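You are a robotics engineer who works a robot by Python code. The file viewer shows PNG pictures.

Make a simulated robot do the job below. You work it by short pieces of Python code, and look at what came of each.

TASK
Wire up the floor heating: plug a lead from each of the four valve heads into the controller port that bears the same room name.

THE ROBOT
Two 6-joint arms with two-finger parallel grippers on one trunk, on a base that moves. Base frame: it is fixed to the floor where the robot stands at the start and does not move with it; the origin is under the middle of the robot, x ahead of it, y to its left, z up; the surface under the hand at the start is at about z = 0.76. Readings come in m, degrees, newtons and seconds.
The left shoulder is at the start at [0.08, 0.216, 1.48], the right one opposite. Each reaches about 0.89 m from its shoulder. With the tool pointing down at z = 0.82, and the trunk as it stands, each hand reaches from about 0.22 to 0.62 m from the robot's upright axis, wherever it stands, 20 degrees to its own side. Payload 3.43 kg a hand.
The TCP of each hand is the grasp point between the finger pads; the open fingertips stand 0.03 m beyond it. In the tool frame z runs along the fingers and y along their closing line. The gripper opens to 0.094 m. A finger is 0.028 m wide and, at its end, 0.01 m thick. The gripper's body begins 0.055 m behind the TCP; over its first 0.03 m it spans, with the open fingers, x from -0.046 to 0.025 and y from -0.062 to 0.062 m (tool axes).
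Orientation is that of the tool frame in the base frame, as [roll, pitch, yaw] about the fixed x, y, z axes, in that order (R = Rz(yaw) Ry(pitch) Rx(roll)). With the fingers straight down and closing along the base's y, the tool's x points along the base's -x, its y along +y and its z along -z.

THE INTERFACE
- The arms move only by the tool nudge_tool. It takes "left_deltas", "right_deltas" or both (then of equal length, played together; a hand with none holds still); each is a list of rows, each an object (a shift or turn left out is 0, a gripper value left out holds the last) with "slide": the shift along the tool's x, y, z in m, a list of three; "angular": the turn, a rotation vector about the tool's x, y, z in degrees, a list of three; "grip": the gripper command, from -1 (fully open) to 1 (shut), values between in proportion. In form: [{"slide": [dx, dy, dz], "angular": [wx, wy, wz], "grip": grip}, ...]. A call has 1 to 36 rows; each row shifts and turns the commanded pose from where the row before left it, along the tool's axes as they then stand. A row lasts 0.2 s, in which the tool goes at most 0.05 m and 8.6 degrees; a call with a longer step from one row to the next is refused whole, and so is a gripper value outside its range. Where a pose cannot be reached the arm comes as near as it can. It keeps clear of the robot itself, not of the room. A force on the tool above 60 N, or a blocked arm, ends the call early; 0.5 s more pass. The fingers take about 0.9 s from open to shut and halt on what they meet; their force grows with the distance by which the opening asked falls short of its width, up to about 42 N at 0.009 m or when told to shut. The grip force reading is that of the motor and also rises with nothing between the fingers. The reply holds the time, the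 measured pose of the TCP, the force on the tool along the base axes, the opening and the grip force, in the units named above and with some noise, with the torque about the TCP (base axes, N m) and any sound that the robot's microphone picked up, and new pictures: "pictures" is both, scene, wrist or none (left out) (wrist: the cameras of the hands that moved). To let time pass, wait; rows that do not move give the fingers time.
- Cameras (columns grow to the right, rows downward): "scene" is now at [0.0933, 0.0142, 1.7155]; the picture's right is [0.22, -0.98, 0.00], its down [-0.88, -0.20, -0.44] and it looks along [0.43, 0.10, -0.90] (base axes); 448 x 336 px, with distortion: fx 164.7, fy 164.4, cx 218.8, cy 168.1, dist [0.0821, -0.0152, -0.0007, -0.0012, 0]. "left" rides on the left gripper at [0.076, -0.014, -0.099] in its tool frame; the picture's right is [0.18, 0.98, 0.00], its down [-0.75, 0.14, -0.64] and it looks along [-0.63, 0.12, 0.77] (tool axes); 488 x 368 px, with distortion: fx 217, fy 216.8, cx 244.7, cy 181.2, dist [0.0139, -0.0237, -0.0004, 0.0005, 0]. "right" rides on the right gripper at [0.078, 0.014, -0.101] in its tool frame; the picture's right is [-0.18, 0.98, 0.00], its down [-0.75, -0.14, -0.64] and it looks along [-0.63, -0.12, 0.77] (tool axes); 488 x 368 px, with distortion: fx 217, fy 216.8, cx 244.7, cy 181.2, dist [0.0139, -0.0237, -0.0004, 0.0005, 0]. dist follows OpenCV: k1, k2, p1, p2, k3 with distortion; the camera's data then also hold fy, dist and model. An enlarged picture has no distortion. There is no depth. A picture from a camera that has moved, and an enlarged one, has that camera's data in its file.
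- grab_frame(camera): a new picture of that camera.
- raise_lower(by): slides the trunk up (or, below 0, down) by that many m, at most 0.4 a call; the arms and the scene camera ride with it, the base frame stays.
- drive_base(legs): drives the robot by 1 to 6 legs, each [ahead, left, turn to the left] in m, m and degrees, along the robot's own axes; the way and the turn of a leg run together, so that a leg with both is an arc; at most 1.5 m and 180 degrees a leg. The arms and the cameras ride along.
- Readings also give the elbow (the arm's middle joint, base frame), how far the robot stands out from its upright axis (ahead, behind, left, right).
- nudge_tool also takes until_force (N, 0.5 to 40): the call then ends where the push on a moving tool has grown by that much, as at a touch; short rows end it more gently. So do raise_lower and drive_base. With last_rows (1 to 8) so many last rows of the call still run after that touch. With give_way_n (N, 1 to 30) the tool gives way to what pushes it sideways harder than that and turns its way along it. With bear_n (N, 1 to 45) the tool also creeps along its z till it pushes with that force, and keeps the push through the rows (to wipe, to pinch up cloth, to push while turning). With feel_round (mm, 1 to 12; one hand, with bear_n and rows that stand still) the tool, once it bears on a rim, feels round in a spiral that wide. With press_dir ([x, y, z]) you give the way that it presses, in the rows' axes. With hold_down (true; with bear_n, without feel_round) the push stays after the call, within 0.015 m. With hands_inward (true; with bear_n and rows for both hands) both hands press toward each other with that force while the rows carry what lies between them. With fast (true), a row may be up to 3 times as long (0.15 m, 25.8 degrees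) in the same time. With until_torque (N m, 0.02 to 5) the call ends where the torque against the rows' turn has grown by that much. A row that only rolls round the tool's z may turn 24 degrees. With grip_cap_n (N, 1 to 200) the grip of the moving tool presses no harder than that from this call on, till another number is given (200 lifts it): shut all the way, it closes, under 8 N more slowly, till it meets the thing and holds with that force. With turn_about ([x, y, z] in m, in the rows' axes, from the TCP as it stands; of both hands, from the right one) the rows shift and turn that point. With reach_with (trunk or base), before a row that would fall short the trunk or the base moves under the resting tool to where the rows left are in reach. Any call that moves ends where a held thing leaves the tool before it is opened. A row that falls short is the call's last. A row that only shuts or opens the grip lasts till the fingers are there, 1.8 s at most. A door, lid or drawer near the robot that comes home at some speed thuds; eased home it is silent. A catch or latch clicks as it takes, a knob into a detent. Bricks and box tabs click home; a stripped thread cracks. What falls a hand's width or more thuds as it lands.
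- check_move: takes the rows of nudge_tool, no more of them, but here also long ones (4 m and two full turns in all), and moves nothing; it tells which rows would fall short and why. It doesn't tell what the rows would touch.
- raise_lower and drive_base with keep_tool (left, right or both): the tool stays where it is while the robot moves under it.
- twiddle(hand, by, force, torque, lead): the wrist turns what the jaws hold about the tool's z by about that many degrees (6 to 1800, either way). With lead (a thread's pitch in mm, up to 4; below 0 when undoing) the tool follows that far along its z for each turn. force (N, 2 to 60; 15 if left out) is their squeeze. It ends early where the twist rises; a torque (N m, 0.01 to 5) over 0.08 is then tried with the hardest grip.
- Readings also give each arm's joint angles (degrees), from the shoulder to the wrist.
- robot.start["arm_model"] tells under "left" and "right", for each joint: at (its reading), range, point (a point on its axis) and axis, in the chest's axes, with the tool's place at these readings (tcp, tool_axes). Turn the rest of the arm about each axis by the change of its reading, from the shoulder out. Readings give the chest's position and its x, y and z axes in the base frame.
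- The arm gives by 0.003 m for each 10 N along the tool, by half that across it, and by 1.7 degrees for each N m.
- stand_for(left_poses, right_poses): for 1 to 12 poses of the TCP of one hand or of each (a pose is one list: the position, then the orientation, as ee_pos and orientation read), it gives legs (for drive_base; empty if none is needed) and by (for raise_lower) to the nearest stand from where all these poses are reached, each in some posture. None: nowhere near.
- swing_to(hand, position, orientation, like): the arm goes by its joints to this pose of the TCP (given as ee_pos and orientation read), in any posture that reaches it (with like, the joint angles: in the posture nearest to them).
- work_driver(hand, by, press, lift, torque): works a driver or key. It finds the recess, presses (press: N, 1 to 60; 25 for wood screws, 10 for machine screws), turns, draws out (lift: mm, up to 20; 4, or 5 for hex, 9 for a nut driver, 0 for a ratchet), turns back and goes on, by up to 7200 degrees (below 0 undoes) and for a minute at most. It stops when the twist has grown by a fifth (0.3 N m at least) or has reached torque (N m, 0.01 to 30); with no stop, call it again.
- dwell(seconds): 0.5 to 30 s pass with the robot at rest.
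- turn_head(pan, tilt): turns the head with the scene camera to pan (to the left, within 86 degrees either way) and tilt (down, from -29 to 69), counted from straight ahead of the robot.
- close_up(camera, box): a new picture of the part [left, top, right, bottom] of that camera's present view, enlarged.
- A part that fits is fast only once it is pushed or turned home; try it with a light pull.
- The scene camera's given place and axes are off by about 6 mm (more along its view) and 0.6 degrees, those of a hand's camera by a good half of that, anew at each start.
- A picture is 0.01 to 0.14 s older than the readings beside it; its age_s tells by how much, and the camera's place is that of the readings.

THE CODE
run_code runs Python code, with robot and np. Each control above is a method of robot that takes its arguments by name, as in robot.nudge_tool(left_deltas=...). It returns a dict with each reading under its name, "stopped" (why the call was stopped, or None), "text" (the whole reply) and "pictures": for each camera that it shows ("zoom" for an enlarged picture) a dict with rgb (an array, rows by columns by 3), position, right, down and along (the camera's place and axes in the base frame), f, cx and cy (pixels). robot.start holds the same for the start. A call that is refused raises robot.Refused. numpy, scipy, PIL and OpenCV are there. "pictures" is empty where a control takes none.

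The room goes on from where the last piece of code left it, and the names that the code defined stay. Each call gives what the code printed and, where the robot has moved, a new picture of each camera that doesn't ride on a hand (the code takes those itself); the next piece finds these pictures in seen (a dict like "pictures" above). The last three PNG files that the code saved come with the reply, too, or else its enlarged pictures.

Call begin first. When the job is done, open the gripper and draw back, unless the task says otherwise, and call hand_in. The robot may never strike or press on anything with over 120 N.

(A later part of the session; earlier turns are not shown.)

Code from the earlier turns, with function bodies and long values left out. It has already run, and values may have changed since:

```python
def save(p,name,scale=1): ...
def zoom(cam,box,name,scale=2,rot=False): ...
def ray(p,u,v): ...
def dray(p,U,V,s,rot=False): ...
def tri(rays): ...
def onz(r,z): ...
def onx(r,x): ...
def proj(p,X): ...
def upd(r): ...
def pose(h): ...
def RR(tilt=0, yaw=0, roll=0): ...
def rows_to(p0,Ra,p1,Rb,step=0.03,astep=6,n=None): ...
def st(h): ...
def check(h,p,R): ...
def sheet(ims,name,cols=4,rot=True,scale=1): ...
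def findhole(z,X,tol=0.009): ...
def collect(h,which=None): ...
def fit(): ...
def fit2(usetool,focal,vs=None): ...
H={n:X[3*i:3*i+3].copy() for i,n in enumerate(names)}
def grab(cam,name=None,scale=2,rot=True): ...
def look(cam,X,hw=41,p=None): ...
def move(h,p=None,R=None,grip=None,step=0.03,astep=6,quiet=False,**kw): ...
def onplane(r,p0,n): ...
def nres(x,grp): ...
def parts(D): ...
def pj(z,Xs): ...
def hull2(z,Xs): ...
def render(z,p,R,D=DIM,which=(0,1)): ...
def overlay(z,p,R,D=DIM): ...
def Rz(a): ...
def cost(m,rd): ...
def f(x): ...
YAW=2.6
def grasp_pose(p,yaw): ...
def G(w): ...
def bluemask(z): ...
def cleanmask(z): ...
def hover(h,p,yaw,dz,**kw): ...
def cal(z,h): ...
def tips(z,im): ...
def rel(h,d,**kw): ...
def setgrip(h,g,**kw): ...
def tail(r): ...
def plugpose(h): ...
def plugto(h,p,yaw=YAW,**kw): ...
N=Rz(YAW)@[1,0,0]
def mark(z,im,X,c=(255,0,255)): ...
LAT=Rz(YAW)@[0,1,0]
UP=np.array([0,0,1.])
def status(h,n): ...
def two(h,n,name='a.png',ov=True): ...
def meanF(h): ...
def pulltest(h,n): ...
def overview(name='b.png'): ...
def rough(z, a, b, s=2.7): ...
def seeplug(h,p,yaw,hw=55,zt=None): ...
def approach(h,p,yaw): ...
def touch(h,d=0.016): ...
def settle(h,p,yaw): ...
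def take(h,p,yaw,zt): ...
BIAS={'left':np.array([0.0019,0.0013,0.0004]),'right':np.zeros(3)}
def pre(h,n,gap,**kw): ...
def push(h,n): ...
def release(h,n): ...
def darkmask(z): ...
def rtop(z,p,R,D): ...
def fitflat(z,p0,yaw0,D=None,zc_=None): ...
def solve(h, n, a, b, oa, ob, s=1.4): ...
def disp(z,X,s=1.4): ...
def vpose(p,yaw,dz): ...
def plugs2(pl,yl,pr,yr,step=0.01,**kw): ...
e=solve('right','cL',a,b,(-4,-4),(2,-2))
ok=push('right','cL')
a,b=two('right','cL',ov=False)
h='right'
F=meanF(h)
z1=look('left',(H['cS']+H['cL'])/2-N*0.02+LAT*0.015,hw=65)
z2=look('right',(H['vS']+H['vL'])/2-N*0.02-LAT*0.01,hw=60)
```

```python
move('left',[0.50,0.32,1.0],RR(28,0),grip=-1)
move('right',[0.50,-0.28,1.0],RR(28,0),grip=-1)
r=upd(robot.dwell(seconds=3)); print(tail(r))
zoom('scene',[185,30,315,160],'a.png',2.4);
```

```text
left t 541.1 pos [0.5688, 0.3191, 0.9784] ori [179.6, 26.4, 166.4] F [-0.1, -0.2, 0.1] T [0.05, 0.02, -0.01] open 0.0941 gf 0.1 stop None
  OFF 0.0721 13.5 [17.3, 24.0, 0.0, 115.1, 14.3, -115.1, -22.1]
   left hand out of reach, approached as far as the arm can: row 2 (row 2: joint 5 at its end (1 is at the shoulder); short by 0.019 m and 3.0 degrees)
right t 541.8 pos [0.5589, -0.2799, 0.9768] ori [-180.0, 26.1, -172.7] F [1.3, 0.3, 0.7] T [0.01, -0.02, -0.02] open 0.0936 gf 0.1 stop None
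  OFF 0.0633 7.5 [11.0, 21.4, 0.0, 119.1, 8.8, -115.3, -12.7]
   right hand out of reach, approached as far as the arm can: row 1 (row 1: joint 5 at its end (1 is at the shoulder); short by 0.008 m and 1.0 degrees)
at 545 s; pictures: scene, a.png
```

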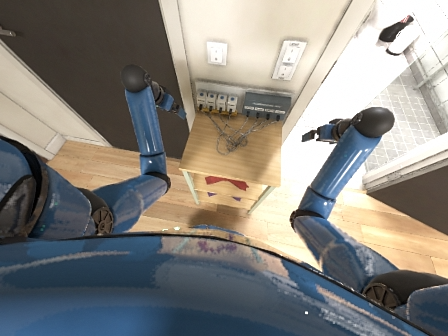

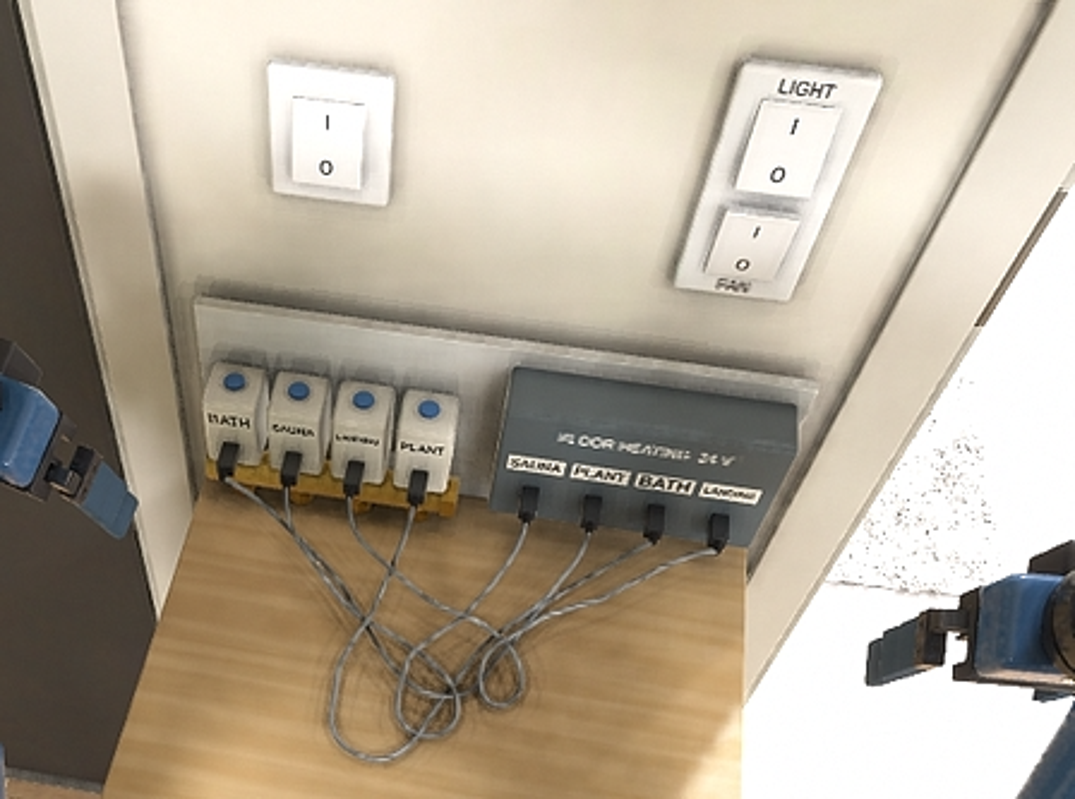

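Request:
hand_in()

```text
Handed in.
```

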